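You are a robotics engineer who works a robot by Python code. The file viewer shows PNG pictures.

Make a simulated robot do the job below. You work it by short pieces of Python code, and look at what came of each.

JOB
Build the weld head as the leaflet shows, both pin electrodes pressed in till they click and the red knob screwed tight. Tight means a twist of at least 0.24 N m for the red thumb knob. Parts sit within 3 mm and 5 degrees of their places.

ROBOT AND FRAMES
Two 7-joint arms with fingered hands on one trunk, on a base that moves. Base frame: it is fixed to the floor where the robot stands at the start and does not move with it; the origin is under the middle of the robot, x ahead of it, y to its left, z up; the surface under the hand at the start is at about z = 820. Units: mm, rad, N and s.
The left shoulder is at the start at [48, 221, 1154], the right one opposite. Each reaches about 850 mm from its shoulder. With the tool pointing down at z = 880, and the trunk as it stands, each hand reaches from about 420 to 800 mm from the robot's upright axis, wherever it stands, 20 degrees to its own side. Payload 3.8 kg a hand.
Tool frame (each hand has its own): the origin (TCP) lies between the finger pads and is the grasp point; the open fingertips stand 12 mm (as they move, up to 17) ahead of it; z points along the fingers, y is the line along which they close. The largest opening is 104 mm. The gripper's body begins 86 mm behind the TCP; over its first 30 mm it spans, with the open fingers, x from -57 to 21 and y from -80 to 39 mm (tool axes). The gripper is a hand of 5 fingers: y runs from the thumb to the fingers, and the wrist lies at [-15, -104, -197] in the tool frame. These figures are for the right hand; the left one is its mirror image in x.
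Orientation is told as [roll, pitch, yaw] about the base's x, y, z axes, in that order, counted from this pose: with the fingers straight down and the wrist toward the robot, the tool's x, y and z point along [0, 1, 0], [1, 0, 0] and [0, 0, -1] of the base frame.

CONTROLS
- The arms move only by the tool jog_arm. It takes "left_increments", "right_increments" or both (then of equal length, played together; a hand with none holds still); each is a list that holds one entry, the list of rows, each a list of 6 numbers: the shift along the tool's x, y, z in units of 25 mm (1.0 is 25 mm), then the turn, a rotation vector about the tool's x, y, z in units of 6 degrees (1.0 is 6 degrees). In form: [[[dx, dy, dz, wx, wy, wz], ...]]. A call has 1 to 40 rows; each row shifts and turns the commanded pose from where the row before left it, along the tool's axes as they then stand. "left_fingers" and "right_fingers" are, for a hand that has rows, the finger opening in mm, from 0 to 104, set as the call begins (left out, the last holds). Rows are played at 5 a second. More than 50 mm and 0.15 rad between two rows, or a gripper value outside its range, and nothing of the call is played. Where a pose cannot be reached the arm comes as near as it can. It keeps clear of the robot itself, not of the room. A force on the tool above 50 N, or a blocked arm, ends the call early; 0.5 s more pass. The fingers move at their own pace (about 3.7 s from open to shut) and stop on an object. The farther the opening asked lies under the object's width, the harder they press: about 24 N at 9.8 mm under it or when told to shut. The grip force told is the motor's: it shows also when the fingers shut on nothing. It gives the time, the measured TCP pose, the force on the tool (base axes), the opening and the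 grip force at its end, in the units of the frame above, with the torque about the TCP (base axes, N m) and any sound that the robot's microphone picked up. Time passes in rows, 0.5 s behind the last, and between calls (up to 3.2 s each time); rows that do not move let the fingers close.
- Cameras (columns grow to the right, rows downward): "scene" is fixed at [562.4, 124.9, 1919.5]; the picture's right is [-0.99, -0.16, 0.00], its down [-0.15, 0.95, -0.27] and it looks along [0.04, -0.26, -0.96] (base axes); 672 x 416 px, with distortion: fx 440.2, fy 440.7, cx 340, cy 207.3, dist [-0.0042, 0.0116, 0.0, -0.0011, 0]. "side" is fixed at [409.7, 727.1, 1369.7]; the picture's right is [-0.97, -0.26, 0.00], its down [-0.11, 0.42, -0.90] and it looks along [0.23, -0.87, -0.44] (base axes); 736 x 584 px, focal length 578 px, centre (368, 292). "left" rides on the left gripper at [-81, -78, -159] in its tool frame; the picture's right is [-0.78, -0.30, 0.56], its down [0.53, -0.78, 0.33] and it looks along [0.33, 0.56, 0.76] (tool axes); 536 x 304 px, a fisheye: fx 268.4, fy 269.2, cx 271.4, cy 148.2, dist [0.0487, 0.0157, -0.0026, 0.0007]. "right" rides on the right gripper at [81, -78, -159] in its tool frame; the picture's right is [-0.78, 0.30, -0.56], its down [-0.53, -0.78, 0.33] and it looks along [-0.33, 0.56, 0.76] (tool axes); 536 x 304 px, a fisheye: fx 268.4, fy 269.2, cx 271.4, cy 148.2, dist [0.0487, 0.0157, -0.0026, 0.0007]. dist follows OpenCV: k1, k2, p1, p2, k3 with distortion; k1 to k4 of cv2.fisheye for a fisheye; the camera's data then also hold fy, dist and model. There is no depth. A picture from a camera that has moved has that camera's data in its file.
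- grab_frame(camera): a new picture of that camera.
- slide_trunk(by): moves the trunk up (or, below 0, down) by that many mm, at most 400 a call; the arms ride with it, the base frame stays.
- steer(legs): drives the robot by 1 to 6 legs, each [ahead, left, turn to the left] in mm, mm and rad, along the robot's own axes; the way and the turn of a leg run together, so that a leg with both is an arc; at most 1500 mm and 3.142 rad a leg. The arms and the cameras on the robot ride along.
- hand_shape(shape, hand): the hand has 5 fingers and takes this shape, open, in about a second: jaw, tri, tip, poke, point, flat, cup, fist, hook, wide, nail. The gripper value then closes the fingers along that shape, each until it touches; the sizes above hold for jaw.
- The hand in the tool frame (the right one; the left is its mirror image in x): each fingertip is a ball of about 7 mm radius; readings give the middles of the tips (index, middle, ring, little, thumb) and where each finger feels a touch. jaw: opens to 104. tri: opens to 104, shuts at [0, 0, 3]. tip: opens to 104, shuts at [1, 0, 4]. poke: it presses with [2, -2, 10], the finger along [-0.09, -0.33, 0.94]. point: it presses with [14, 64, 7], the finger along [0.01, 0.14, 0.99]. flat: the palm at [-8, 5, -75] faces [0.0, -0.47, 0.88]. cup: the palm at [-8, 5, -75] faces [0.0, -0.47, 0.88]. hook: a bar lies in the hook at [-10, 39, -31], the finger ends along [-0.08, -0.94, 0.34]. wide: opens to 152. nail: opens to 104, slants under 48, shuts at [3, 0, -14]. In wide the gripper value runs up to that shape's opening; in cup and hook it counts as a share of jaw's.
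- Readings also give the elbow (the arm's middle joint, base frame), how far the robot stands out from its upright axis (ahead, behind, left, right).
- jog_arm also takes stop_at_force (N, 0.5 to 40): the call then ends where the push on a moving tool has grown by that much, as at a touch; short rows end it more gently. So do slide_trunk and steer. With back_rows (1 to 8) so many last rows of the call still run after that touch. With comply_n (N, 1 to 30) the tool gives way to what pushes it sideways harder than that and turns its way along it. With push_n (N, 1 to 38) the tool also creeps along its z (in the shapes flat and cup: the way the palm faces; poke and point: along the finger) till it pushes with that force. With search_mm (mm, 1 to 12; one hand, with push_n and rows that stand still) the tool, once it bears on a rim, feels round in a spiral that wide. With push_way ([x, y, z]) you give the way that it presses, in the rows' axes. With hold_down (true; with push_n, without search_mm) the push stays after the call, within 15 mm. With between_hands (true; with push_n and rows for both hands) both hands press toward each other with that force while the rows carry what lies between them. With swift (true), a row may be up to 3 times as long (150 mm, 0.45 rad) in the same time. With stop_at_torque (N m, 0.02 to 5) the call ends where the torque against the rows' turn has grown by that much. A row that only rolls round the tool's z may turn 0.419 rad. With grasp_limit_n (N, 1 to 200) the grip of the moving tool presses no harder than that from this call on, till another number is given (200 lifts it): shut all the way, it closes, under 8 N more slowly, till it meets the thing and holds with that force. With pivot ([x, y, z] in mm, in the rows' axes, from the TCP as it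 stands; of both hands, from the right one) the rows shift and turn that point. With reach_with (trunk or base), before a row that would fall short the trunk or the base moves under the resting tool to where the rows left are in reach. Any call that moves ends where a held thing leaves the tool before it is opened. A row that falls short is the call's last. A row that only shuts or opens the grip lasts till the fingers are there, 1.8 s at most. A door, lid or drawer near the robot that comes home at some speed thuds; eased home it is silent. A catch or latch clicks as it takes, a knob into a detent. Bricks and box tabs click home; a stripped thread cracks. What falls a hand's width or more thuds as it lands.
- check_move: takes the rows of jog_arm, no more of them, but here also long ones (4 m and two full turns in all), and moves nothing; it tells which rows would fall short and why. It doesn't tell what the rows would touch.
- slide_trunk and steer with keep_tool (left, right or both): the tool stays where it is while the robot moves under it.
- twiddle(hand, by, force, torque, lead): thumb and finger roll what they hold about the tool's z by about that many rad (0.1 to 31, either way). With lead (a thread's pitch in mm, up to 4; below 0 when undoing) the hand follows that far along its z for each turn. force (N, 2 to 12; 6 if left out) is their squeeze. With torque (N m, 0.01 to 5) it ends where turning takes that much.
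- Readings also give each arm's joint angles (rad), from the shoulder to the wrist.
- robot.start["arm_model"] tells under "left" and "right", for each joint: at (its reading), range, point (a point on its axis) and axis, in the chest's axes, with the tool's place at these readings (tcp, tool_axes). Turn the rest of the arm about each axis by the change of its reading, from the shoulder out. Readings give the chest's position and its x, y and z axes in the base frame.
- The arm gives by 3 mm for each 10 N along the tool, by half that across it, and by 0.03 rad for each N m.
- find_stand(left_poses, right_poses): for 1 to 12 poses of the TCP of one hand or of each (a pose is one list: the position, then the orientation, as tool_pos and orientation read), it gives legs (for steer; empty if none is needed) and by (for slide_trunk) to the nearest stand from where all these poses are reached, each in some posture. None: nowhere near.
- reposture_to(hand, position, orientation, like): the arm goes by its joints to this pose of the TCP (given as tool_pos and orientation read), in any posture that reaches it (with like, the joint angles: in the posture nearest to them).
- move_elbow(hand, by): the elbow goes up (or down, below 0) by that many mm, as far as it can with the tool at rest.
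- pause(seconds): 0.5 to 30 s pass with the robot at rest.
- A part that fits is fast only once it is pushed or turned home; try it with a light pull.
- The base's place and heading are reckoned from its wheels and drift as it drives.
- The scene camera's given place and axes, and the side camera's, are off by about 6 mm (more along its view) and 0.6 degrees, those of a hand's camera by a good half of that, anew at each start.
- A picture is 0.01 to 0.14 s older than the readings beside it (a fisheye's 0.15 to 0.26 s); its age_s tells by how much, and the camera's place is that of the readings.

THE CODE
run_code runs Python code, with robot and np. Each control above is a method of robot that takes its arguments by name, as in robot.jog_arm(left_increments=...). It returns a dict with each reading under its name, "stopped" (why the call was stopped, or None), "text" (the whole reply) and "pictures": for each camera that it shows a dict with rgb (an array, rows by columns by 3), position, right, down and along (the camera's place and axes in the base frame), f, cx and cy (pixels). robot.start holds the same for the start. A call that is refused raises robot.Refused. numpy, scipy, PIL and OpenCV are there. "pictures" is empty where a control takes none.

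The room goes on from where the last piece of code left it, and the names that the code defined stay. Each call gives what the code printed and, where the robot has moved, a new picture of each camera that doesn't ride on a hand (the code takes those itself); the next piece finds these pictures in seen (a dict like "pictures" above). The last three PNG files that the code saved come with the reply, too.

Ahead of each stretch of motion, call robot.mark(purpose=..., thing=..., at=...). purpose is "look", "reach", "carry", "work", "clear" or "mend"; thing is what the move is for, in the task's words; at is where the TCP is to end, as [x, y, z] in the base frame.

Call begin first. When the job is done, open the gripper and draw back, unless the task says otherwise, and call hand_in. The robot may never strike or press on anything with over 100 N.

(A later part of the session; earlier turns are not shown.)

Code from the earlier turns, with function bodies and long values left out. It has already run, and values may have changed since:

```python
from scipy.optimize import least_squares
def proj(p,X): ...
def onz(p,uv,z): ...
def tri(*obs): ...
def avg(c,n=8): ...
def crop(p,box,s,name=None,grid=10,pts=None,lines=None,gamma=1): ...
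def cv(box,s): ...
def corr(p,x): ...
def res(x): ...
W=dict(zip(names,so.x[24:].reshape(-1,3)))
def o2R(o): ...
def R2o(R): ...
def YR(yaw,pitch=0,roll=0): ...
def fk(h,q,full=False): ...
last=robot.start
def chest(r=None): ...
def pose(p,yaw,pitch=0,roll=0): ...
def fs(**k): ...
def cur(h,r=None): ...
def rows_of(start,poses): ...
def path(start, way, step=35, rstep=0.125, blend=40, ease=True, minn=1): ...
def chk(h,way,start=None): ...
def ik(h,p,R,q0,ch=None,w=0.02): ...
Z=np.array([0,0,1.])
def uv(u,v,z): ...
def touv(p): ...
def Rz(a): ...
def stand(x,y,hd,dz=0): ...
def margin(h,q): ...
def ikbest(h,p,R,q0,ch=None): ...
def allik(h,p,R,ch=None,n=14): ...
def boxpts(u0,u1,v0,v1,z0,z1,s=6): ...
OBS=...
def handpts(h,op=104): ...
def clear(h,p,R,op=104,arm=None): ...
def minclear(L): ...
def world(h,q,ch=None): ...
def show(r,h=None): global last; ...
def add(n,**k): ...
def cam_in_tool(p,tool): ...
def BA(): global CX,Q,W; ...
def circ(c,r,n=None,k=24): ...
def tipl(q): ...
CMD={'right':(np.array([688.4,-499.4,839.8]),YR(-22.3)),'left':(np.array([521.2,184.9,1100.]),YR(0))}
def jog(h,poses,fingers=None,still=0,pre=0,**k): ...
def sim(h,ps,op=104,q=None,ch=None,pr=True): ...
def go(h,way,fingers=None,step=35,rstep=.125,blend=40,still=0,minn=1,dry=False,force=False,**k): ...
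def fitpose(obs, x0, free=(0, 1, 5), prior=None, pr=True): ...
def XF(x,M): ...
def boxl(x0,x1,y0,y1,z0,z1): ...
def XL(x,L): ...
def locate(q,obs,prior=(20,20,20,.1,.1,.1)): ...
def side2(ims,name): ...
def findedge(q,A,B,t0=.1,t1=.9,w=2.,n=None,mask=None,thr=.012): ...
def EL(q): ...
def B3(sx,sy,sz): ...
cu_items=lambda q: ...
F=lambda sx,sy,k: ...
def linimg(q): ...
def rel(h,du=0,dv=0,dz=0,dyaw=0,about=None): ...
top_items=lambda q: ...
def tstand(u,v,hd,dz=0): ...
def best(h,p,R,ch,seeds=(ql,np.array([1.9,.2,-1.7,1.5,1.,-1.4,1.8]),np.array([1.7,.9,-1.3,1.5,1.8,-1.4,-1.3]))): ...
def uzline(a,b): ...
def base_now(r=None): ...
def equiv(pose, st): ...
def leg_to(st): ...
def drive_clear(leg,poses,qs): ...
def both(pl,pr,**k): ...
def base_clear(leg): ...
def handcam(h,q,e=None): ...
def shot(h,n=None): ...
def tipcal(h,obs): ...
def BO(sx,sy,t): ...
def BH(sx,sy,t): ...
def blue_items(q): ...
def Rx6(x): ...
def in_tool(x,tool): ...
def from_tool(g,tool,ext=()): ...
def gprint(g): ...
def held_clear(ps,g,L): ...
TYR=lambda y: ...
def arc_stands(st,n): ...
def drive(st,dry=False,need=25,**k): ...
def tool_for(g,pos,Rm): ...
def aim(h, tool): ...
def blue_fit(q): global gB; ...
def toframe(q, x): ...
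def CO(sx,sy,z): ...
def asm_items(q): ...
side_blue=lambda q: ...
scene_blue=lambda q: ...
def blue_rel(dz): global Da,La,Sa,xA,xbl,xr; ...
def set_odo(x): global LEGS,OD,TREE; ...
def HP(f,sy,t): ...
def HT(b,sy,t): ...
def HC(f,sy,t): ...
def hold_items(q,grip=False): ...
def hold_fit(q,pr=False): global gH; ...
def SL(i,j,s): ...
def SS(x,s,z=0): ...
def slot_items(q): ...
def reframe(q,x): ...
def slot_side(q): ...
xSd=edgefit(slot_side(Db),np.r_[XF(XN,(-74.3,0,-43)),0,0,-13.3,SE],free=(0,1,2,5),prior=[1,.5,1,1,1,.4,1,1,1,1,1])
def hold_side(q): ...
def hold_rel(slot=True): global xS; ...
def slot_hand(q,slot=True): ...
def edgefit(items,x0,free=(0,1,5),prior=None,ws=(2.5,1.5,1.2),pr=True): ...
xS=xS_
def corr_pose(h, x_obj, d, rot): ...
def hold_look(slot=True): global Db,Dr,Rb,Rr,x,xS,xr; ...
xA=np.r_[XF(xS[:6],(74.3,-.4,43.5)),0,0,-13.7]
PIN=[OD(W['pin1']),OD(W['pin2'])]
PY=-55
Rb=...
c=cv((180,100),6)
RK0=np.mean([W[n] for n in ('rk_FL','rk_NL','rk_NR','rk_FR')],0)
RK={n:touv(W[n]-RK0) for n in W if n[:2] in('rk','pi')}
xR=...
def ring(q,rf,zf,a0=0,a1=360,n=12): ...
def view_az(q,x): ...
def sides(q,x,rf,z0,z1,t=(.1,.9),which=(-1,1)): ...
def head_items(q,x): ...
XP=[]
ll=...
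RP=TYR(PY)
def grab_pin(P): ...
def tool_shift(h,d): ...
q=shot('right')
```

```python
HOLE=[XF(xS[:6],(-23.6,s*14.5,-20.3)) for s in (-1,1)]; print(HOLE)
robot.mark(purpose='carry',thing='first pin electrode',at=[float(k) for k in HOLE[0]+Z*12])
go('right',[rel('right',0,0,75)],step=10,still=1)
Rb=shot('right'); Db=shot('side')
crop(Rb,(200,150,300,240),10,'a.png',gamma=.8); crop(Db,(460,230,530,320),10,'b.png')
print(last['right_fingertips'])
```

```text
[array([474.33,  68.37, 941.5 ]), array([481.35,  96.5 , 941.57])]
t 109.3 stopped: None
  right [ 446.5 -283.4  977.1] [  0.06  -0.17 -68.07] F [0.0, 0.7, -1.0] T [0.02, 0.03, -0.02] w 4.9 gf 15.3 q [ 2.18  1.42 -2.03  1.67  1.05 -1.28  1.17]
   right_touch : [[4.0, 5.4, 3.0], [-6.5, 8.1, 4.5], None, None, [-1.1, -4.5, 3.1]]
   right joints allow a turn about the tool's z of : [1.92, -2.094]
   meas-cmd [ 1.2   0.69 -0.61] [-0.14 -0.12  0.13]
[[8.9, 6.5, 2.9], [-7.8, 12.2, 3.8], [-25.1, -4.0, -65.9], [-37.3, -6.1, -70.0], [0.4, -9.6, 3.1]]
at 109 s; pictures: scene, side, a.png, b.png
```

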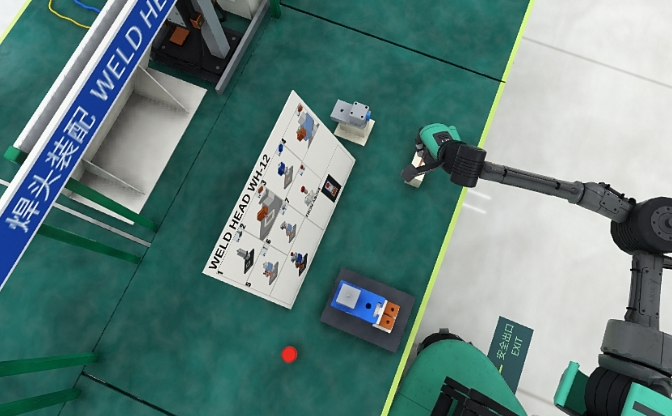

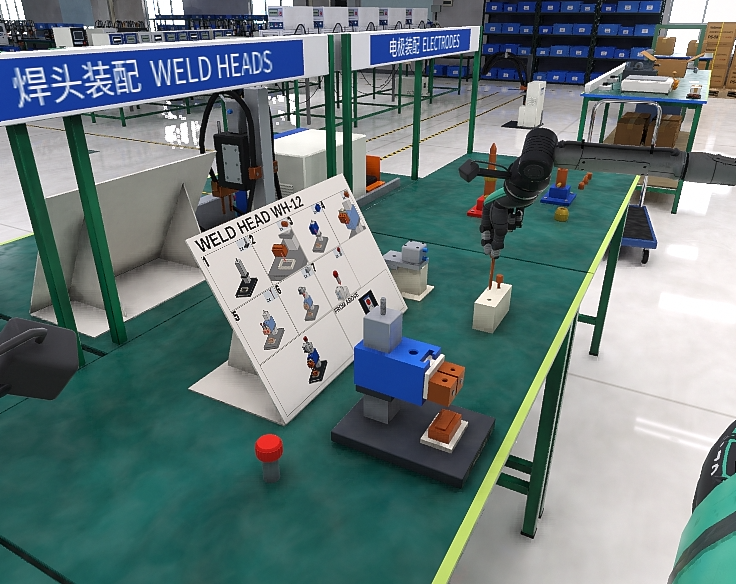

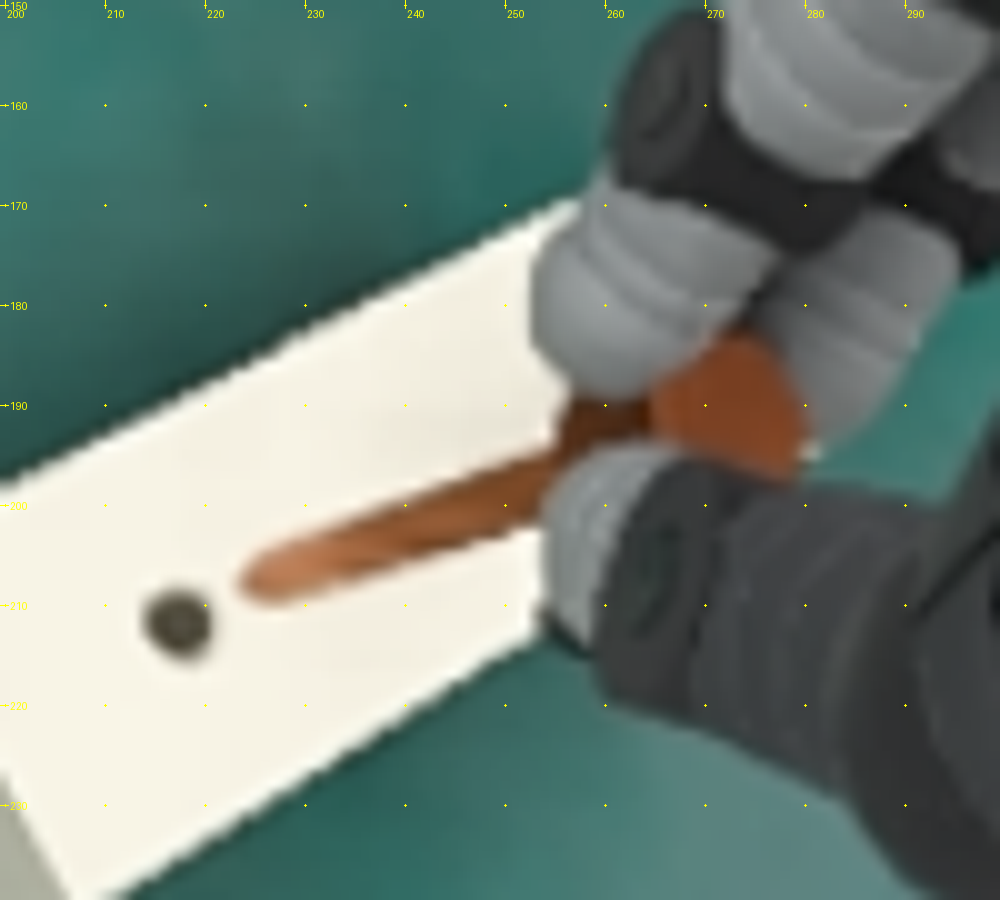

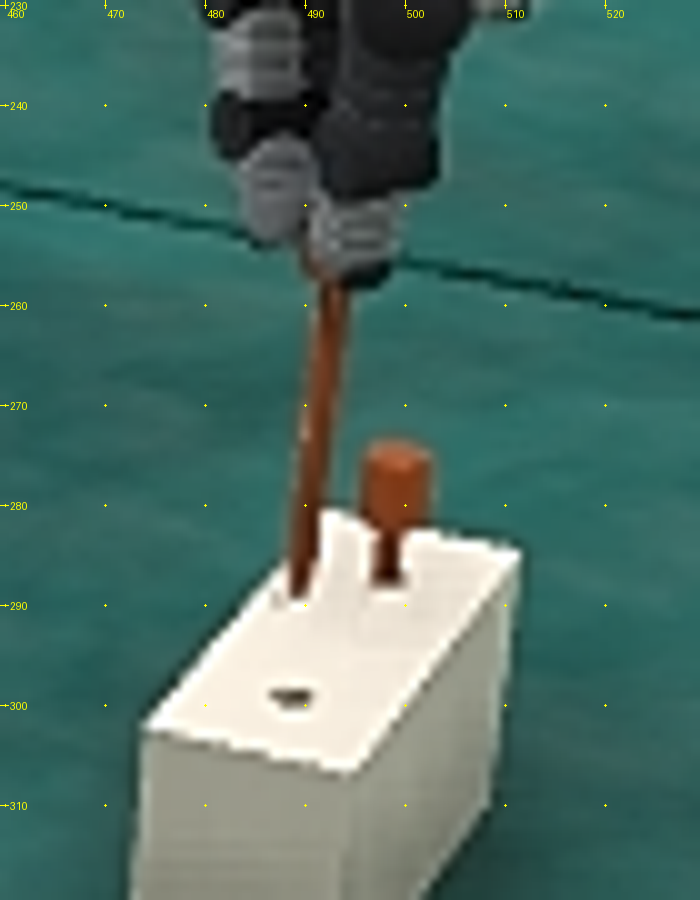

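```python
OBS['holder']=boxpts(425,462,164,220,912,952); set_odo(xA)
RI=TYR(-86)
T=HOLE[0]+Z*(77+12)-RI@np.array([1,2,0])
way=[(T+uv(-3,-110,18),TYR(-78)),(T+Z*6,RI),(T,RI)]
r=go('right',way,step=32,blend=20,still=2)
Rb=shot('right'); Db=shot('side'); Sb=shot('scene')
crop(Rb,(170,160,290,260),9,'a.png',gamma=.8,pts=HOLE); crop(Db,(415,295,480,410),10,'b.png')
```

```text
t 112.9 stopped: None
  right [ 473.7   70.5 1030.4] [  0.11   0.23 -98.95] F [0.4, -0.1, -0.8] T [0.0, -0.03, -0.01] w 5.8 gf 14.7 q [ 2.4   0.63 -2.08  2.02  1.71 -1.84  2.57]
   left_mean force : [0.11, -0.08, 0.12]
   right_mean force : [-0.28, -0.03, -0.01]
   right_touch : [[4.1, 6.7, 2.9], [-7.0, 9.6, 4.9], None, None, [-0.6, -2.4, 1.9]]
   right joints allow a turn about the tool's z of : [0.873, -5.236]
   meas-cmd [ 0.04  0.   -0.1 ] [ 0.21 -0.15  0.25]
at 113 s; pictures: scene, side, a.png, b.png
```

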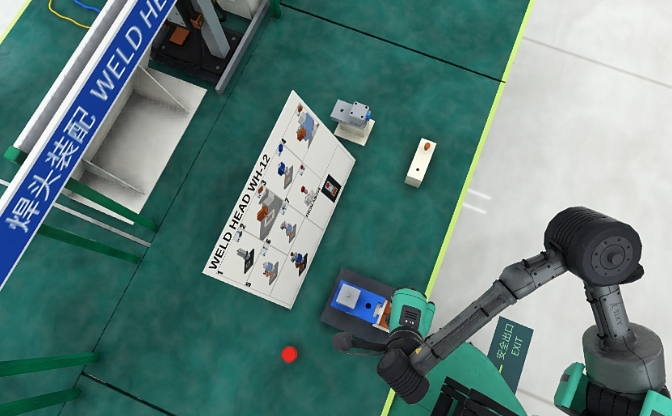

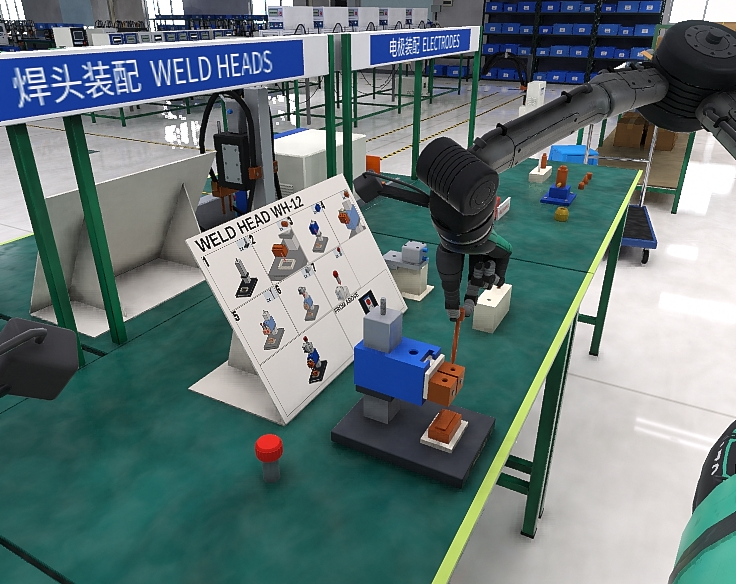

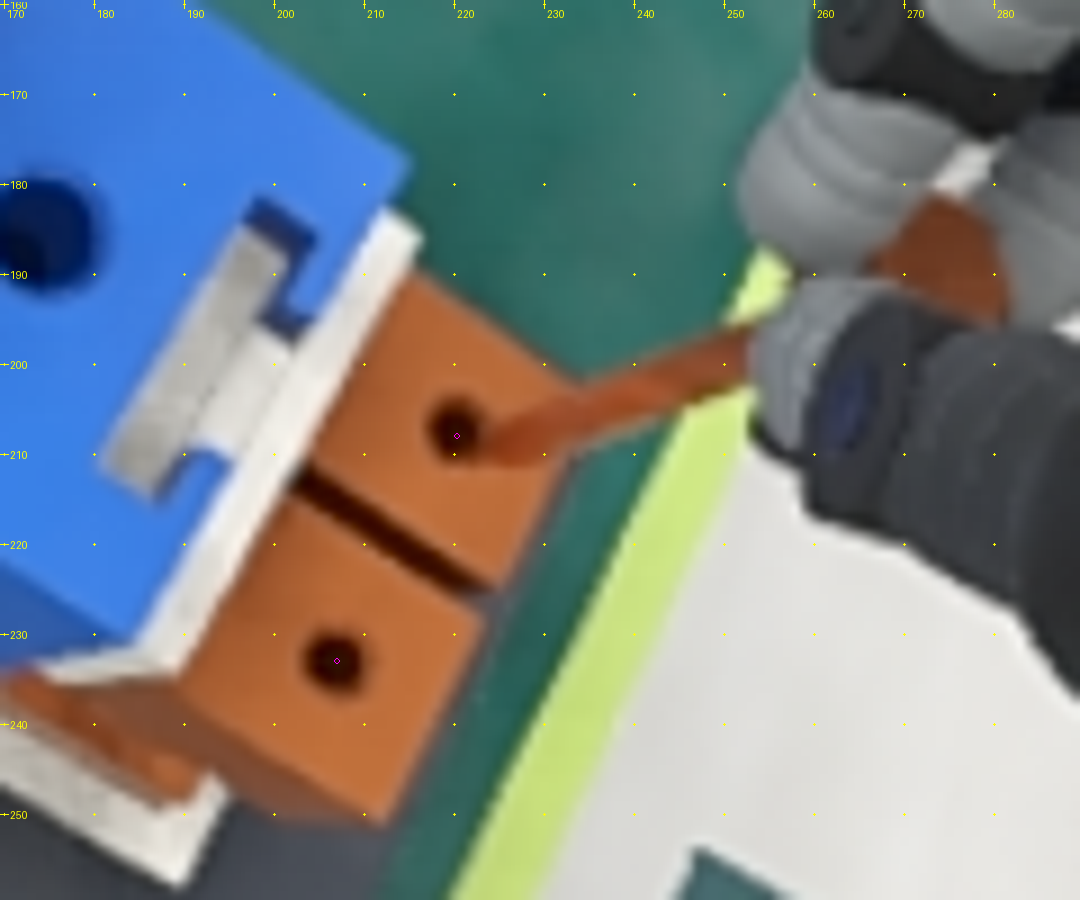

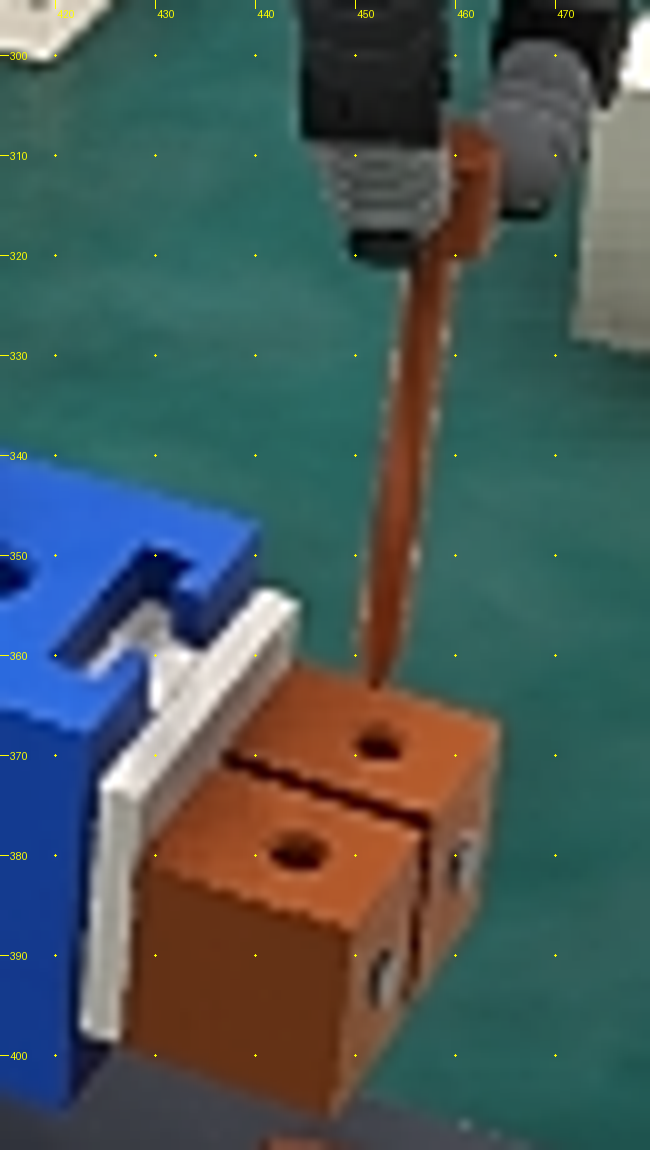

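```python
print(last['right_fingertips'])
HS=[np.array([-23.6,s*14.5,-20.3]) for s in (-1,1)]
def shift_cam(q,obs):
    d=np.mean([np.array(u)-proj(q,X)[0] for X,u in obs],0); o=dict(q); o['cx']=q['cx']+d[0]; o['cy']=q['cy']+d[1]; print('shift',d); return o
c=cv((170,160),9); c2=cv((415,295),10)
Rr=shift_cam(reframe(Rb,xS),[(HS[0],c(455,430)),(HS[1],c(335,661))]); 
DH=[(HS[0],c2(378,745)),(HS[1],c2(298,852))]
Dr=shift_cam(reframe(Db,xSd),DH)
def pin_fit(Rr,Dr,x0,tipD,tipR=None):
    # origin at the tip, z up the shank
    x0=np.r_[x0,2.9]
    for i in range(2):
        its=sides(Rr,x0,lambda e:e[0],lambda e:0,lambda e:66,(.2,.75))+sides(Dr,x0,lambda e:e[0],lambda e:0,lambda e:66,(.2,.9))
        x0=edgefit(its,x0,free=(0,1,3,4,6),prior=[3,3,3,5,5,5,.3],pr=i==1)
        a=Rx6(x0)[:,2]; s=least_squares(lambda t:proj(Dr,x0[:3]+a*t[0])[0]-tipD,[0.]); x0[:3]+=a*s.x[0]
    print('tip',x0[:3],'tilt',x0[3:5],'tip res',s.fun); return x0
tip=tri((Rr,c(474,447)),(Dr,c2(376,688)))[0]; print(tip)
xp=pin_fit(Rr,Dr,np.r_[tip,2,-2,0],c2(376,688))
crop(Rr,(200,170,290,240),10,'a.png',gamma=.8,lines=EL(Rr)+XL(xp[:6],circ(np.array([0,0,79.5]),6.65))); crop(Dr,(430,295,480,390),10,'b.png',lines=EL(Dr)+XL(xp[:6],circ(np.array([0,0,79.5]),6.65)))
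print('tip-hole',xp[:3]-HS[0])
```

```text
[[9.4, 6.3, 3.2], [-11.5, 11.9, 3.1], [-25.1, -4.0, -65.9], [-37.3, -6.1, -70.0], [1.1, -7.1, 1.7]]
shift [-0.25 -0.35]
shift [ 0.55 -0.39]
[-23.36 -10.79  -9.7 ]
efit [-23.88  -8.97  -8.37   5.34  -1.51   0.     2.81] sd [0.42 0.67 1.05 0.68 0.09] 
   res [0.2, -0.2, -0.4, 0.4]
tip [-23.88  -8.99  -8.16] tilt [ 5.34 -1.51] tip res [-0.41 -0.06]
tip-hole [-0.28  5.51 12.14]
at 113 s; pictures: a.png, b.png
```

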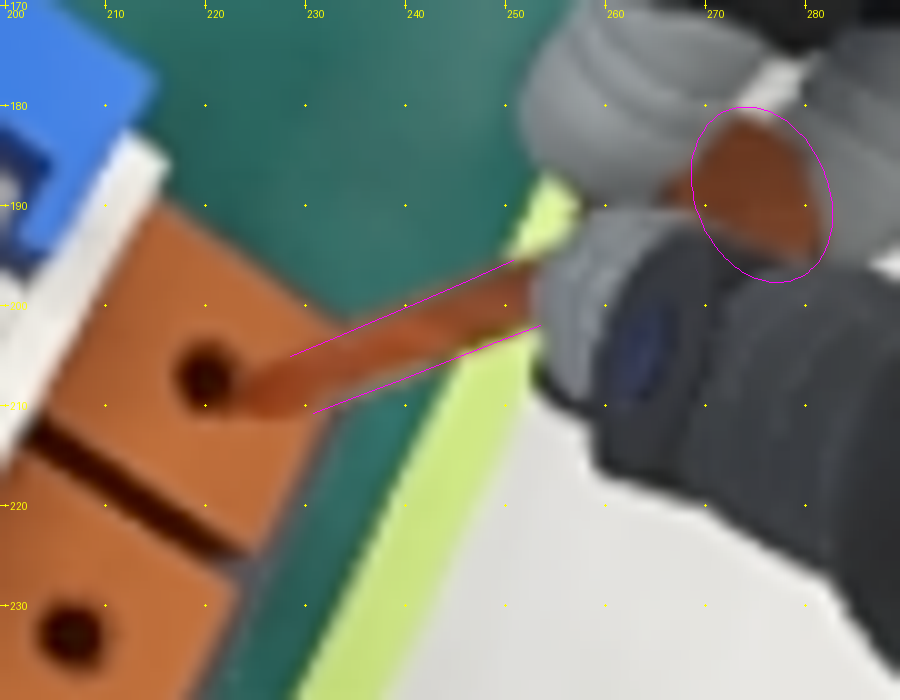

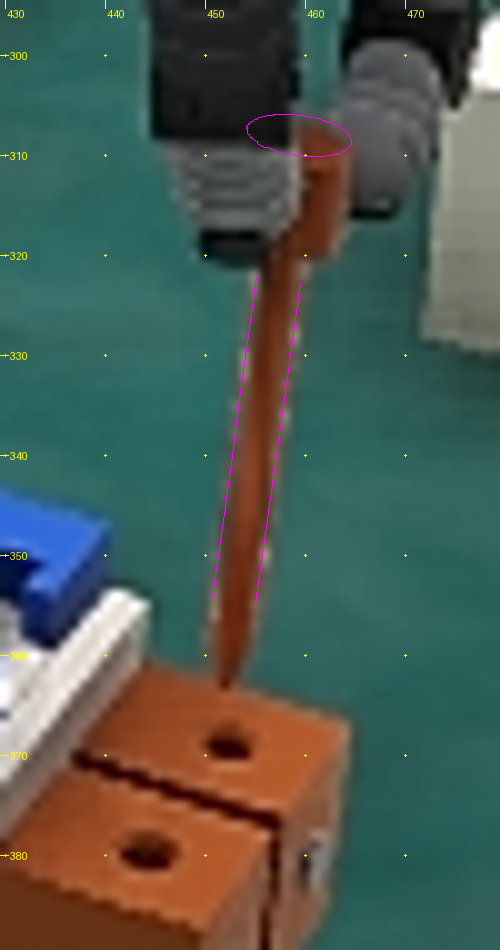

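```python
tipw=XF(xS[:6],(-23.7,-9.9,-8.8))
p1=corr_pose('right',tipw,(.1,-4.3,-9.5),(-4,1.5,0))
go('right',[p1],step=4,rstep=.03,still=1,grasp_limit_n=8)
print(last['right_fingertips'])
Rb=shot('right'); Db=shot('side')
crop(Rb,(180,160,300,260),9,'a.png',gamma=.8,pts=HOLE); crop(Db,(415,295,480,410),10,'b.png')
```

```text
t 114.3 stopped: None
  right [ 476.7   69.8 1021.1] [ -1.72  -3.95 -98.89] F [-0.2, -0.2, -0.3] T [0.01, 0.0, 0.03] w 4.2 gf 6.3 q [ 2.42  0.53 -2.15  1.99  1.73 -1.83  2.57]
   right_touch : [[3.5, 5.6, 4.2], [-5.9, 9.7, 4.3], None, None, [-1.7, -3.0, 3.2]]
   right joints allow a turn about the tool's z of : [0.873, -5.236]
   meas-cmd [ 0.71 -1.29  0.1 ] [-0.08 -0.05  0.25]
[[9.4, 5.5, 3.9], [-9.5, 13.9, 5.3], [-25.1, -4.0, -65.9], [-37.3, -6.1, -70.0], [-1.2, -9.3, 3.0]]
at 114 s; pictures: scene, side, a.png, b.png
```

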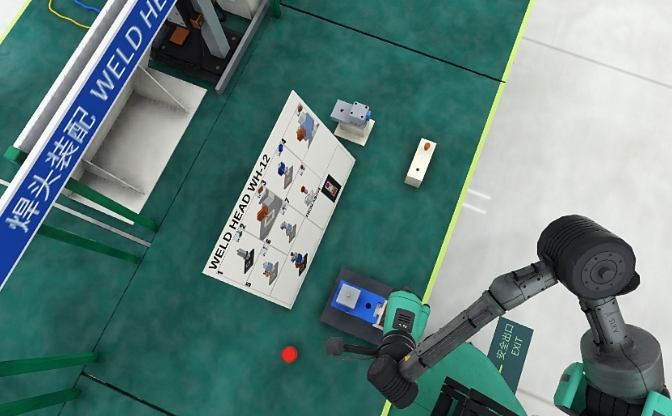

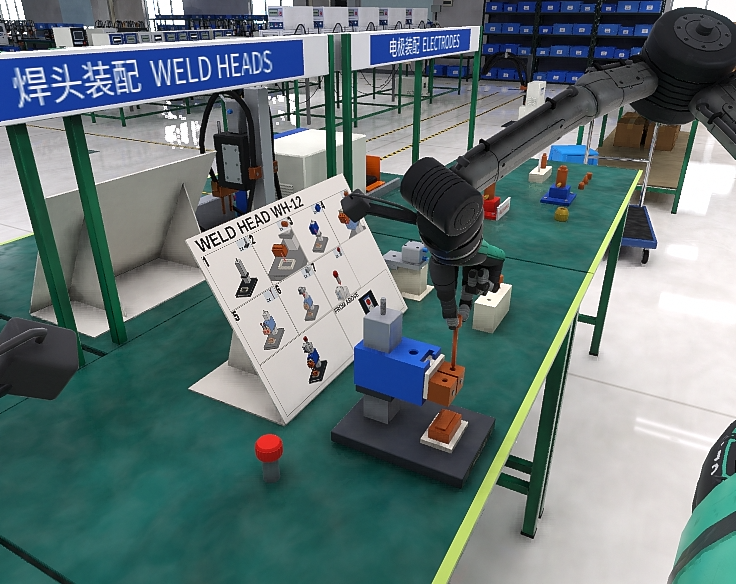

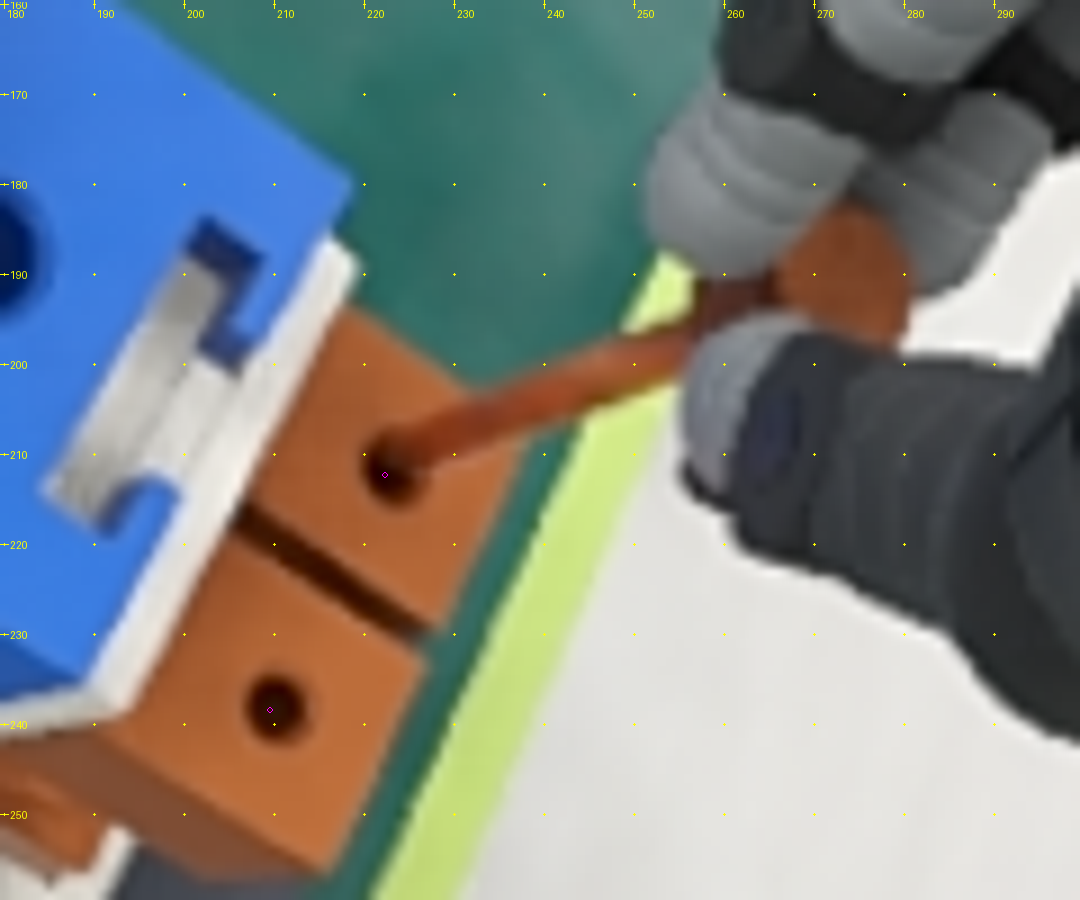

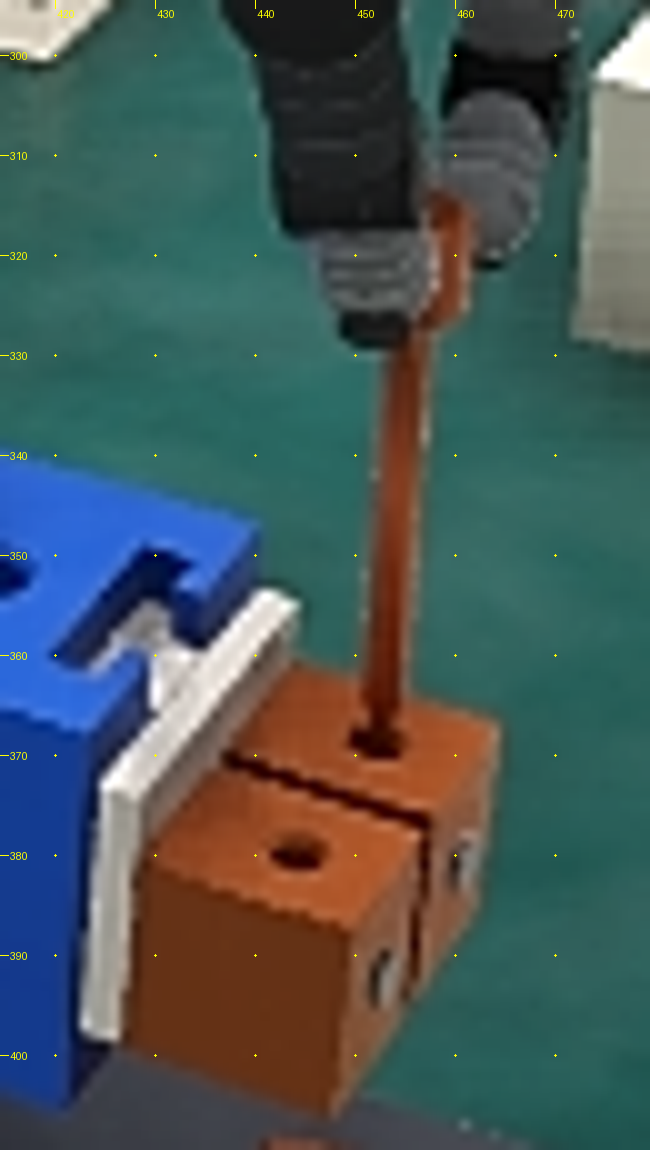

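```python
c=cv((180,160),9)
Rr=shift_cam(reframe(Rb,xS),[(HS[0],c(392,472)),(HS[1],c(277,709))]); Dr=shift_cam(reframe(Db,xSd),DH)
xp=pin_fit(Rr,Dr,np.r_[HS[0]+[0,-1,1.5],0,0,0],c2(378,735)); print(xp[:3]-HS[0])
robot.mark(purpose='work',thing='first pin electrode',at=[float(k) for k in HOLE[0]+Z*12])
p1=rel('right',0,1.2,-1)
ps=[p1]+[(p1[0]-Z*d,p1[1]) for d in (2,4.5,7.5,11,15,20,25,30,35,40,45,49,52,55,57,59,61,63,65)]
jog('right',ps,stop_at_force=2.5)
Rb=shot('right'); Db=shot('side')
crop(Rb,(200,140,320,250),8,'a.png',gamma=.8); crop(Db,(415,325,480,430),10,'b.png')
```

```text
shift [ 0.78 -0.2 ]
shift [ 0.55 -0.39]
efit [-22.73 -16.71 -20.57  -1.03  -0.17   0.     2.64] sd [0.41 0.6  0.91 0.59 0.09] 
   res [0.1, -0.1, -0.1, 0.5]
tip [-22.73 -16.7  -20.44] tilt [-1.03 -0.17] tip res [0.14 0.01]
[ 0.87 -2.2  -0.14]
t 117.2 stopped: stopped in row 12 (right hand): the force on the tool changed by as much as was asked; the commanded pose now lies on the row's line, as far along as the tool got
  right [476.7  72.8 984.8] [ -1.83  -3.78 -98.84] F [-1.3, -0.1, -1.2] T [0.03, -0.03, 0.03] w 4.9 gf 5.3 q [ 2.35  0.52 -2.18  2.    1.68 -1.78  2.63]
   right_touch : [[3.9, 7.0, 4.4], [-6.7, 7.9, 3.8], None, None, [-2.1, -2.7, 2.9]]
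   right joints allow a turn about the tool's z of : [0.698, -5.411]
   stopped in row 12 (right hand) : the force on the tool changed by as much as was asked; the commanded pose now lies on the row's line, as far along as the tool got
   meas-cmd [0. 0. 0.] [0. 0. 0.]
at 117 s; pictures: scene, side, a.png, b.png
```

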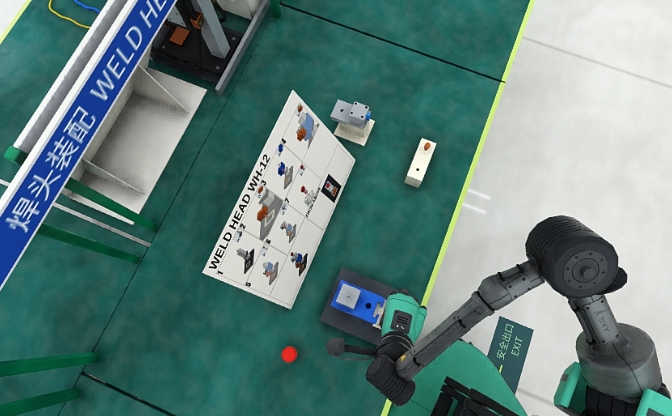

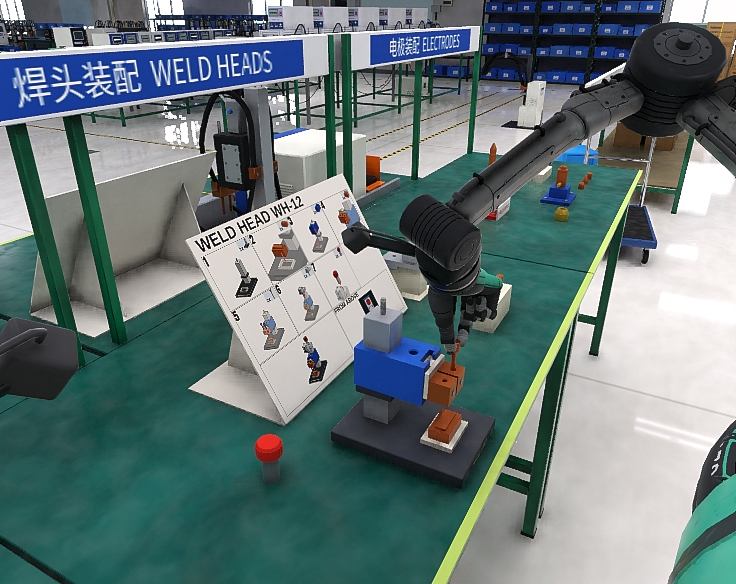

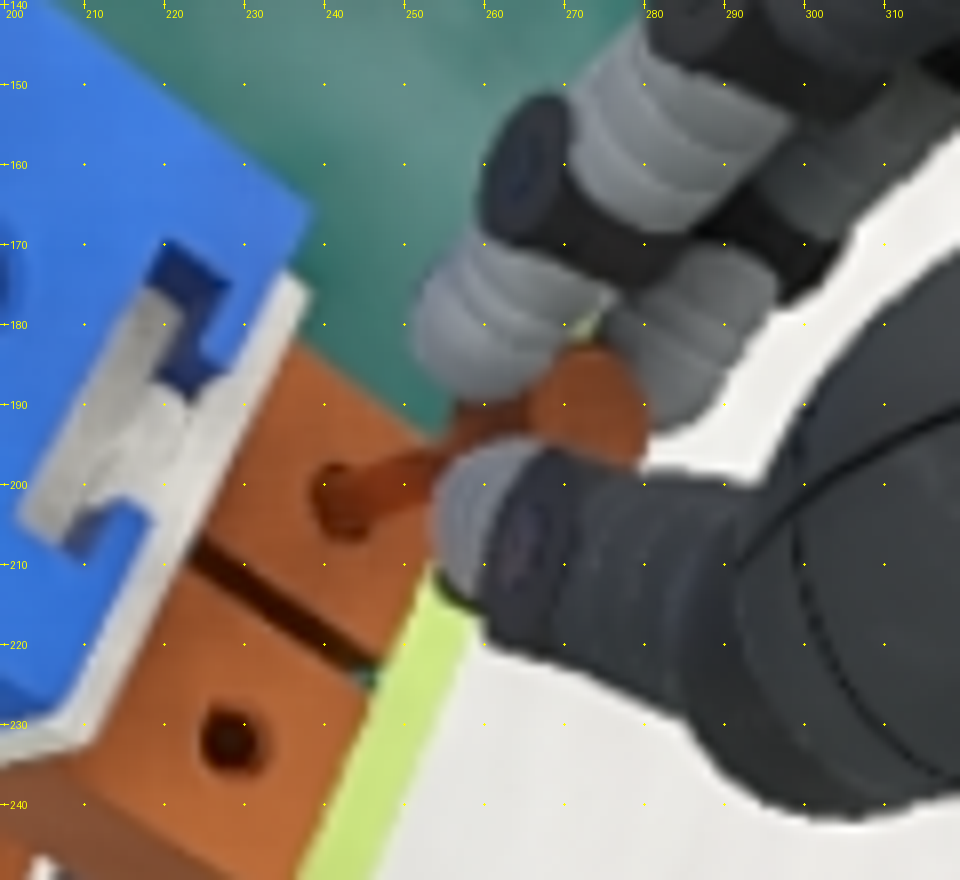

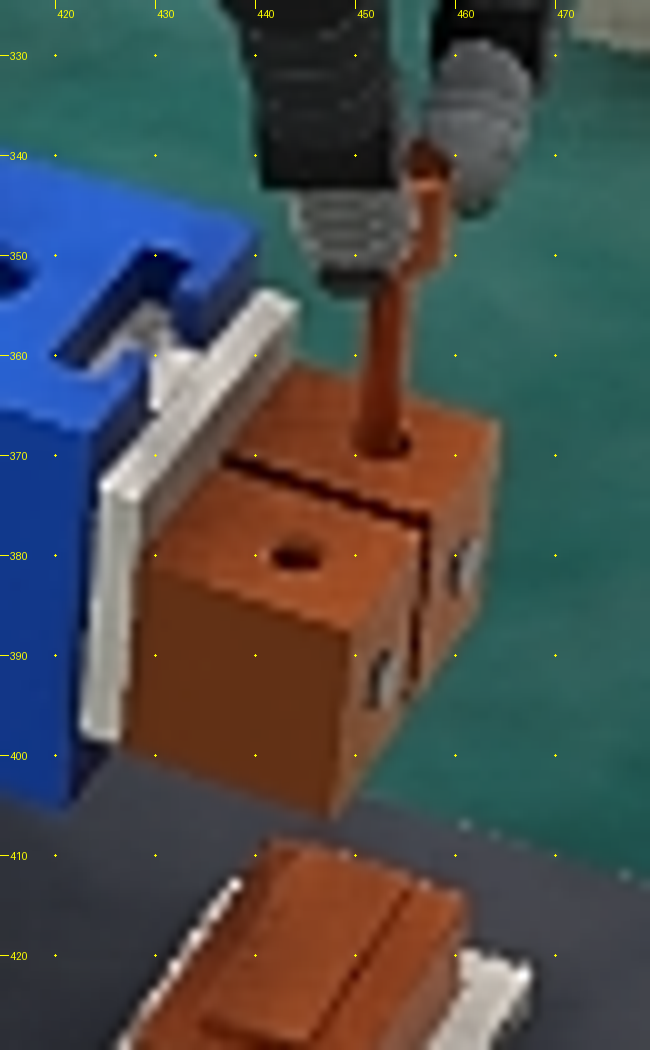

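```python
p1=rel('right',-1,-.5,-2)
ps=[p1]+[(p1[0]-Z*d,p1[1]) for d in (4,8,12,16,19,21.5,23.5,25,26.5,28,29.5,31)]
jog('right',ps,stop_at_force=4)
Rb=shot('right'); Db=shot('side')
crop(Rb,(200,140,320,250),8,'a.png',gamma=.8); crop(Db,(415,325,480,430),10,'b.png')
```

```text
t 120.5 stopped: stopped in row 13 (right hand): the force on the tool changed by as much as was asked; the commanded pose now lies on the row's line, as far along as the tool got
  right [475.4  71.4 954. ] [ -1.72  -3.95 -98.89] F [0.4, -1.2, 0.6] T [0.03, -0.01, 0.0] w 5.9 gf 7.6 q [ 2.29  0.5  -2.21  2.01  1.63 -1.74  2.67]
   right_touch : [[7.4, 6.5, 2.9], [-6.5, 10.0, 4.6], None, None, [-0.9, -3.0, 3.2]]
   right joints allow a turn about the tool's z of : [0.698, -5.411]
   heard : snap
   stopped in row 13 (right hand) : the force on the tool changed by as much as was asked; the commanded pose now lies on the row's line, as far along as the tool got
   meas-cmd [0. 0. 0.] [0. 0. 0.]
at 120 s; pictures: scene, side, a.png, b.png
```

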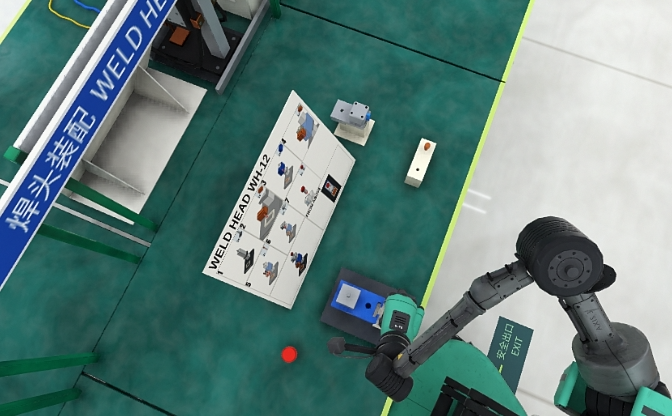

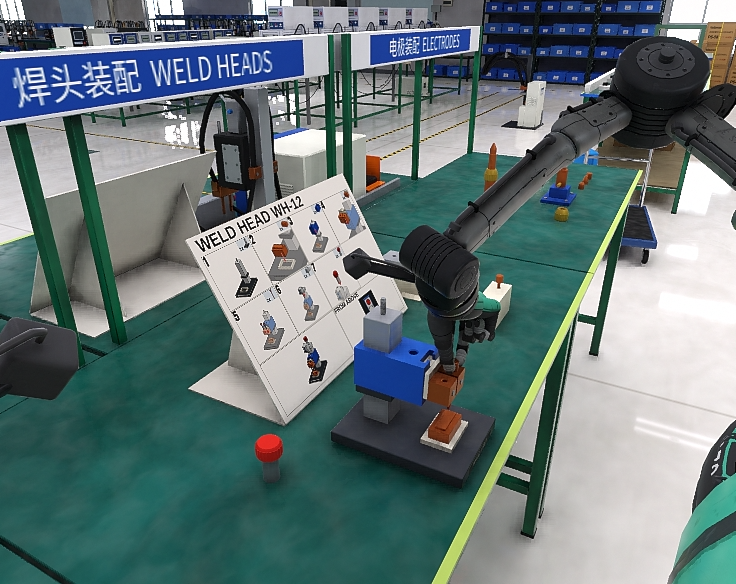

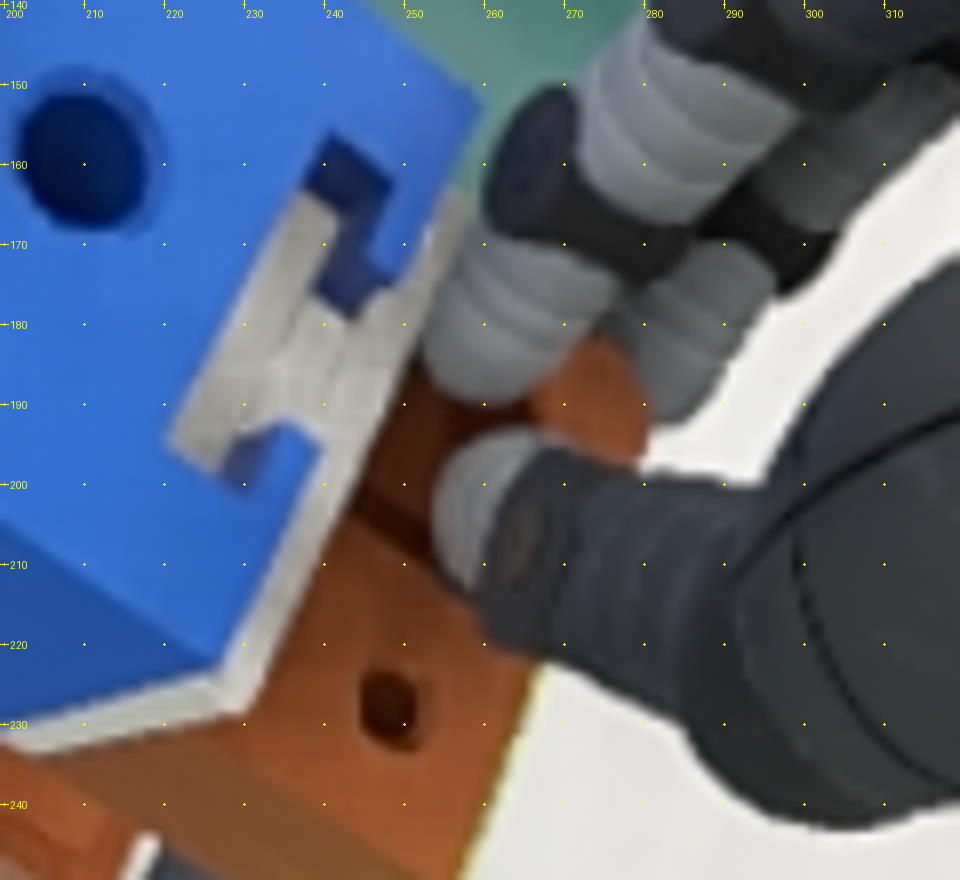

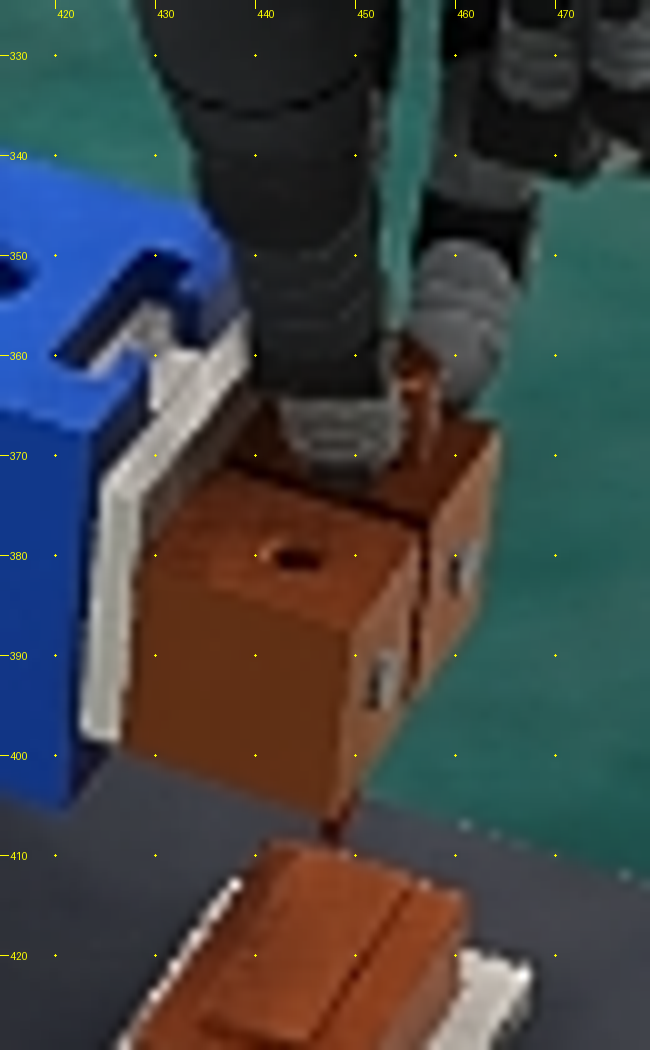

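```python
p1=CMD['right']
jog('right',[(p1[0]+Z*d,p1[1]) for d in (.7,1.4,2.0)],still=2)
Rc=shot('right'); Dc=shot('side')
side2([crop(q,(225,160,295,240),8,gamma=.8) for q in (Rb,Rc)],'a.png'); side2([crop(q,(420,345,470,420),10,gamma=.8) for q in (Db,Dc)],'b.png')
```

```text
t 121.5 stopped: None
  right [476.7  71.  956.7] [ -1.83  -3.9  -98.78] F [-0.6, -1.5, -3.3] T [0.0, 0.02, -0.01] w 5.8 gf 8.4 q [ 2.29  0.5  -2.2   2.    1.63 -1.75  2.67]
   left_mean force : [0.19, 0.01, 0.26]
   right_mean force : [-0.58, -0.26, -3.14]
   right_touch : [[6.3, 7.3, 2.8], [-6.3, 9.3, 4.1], None, None, [-0.7, -2.7, 3.4]]
   right joints allow a turn about the tool's z of : [0.698, -5.411]
   meas-cmd [ 1.3 -0.4  0.7] [0.07 0.1  0.11]
at 122 s; pictures: scene, side, a.png, b.png
```

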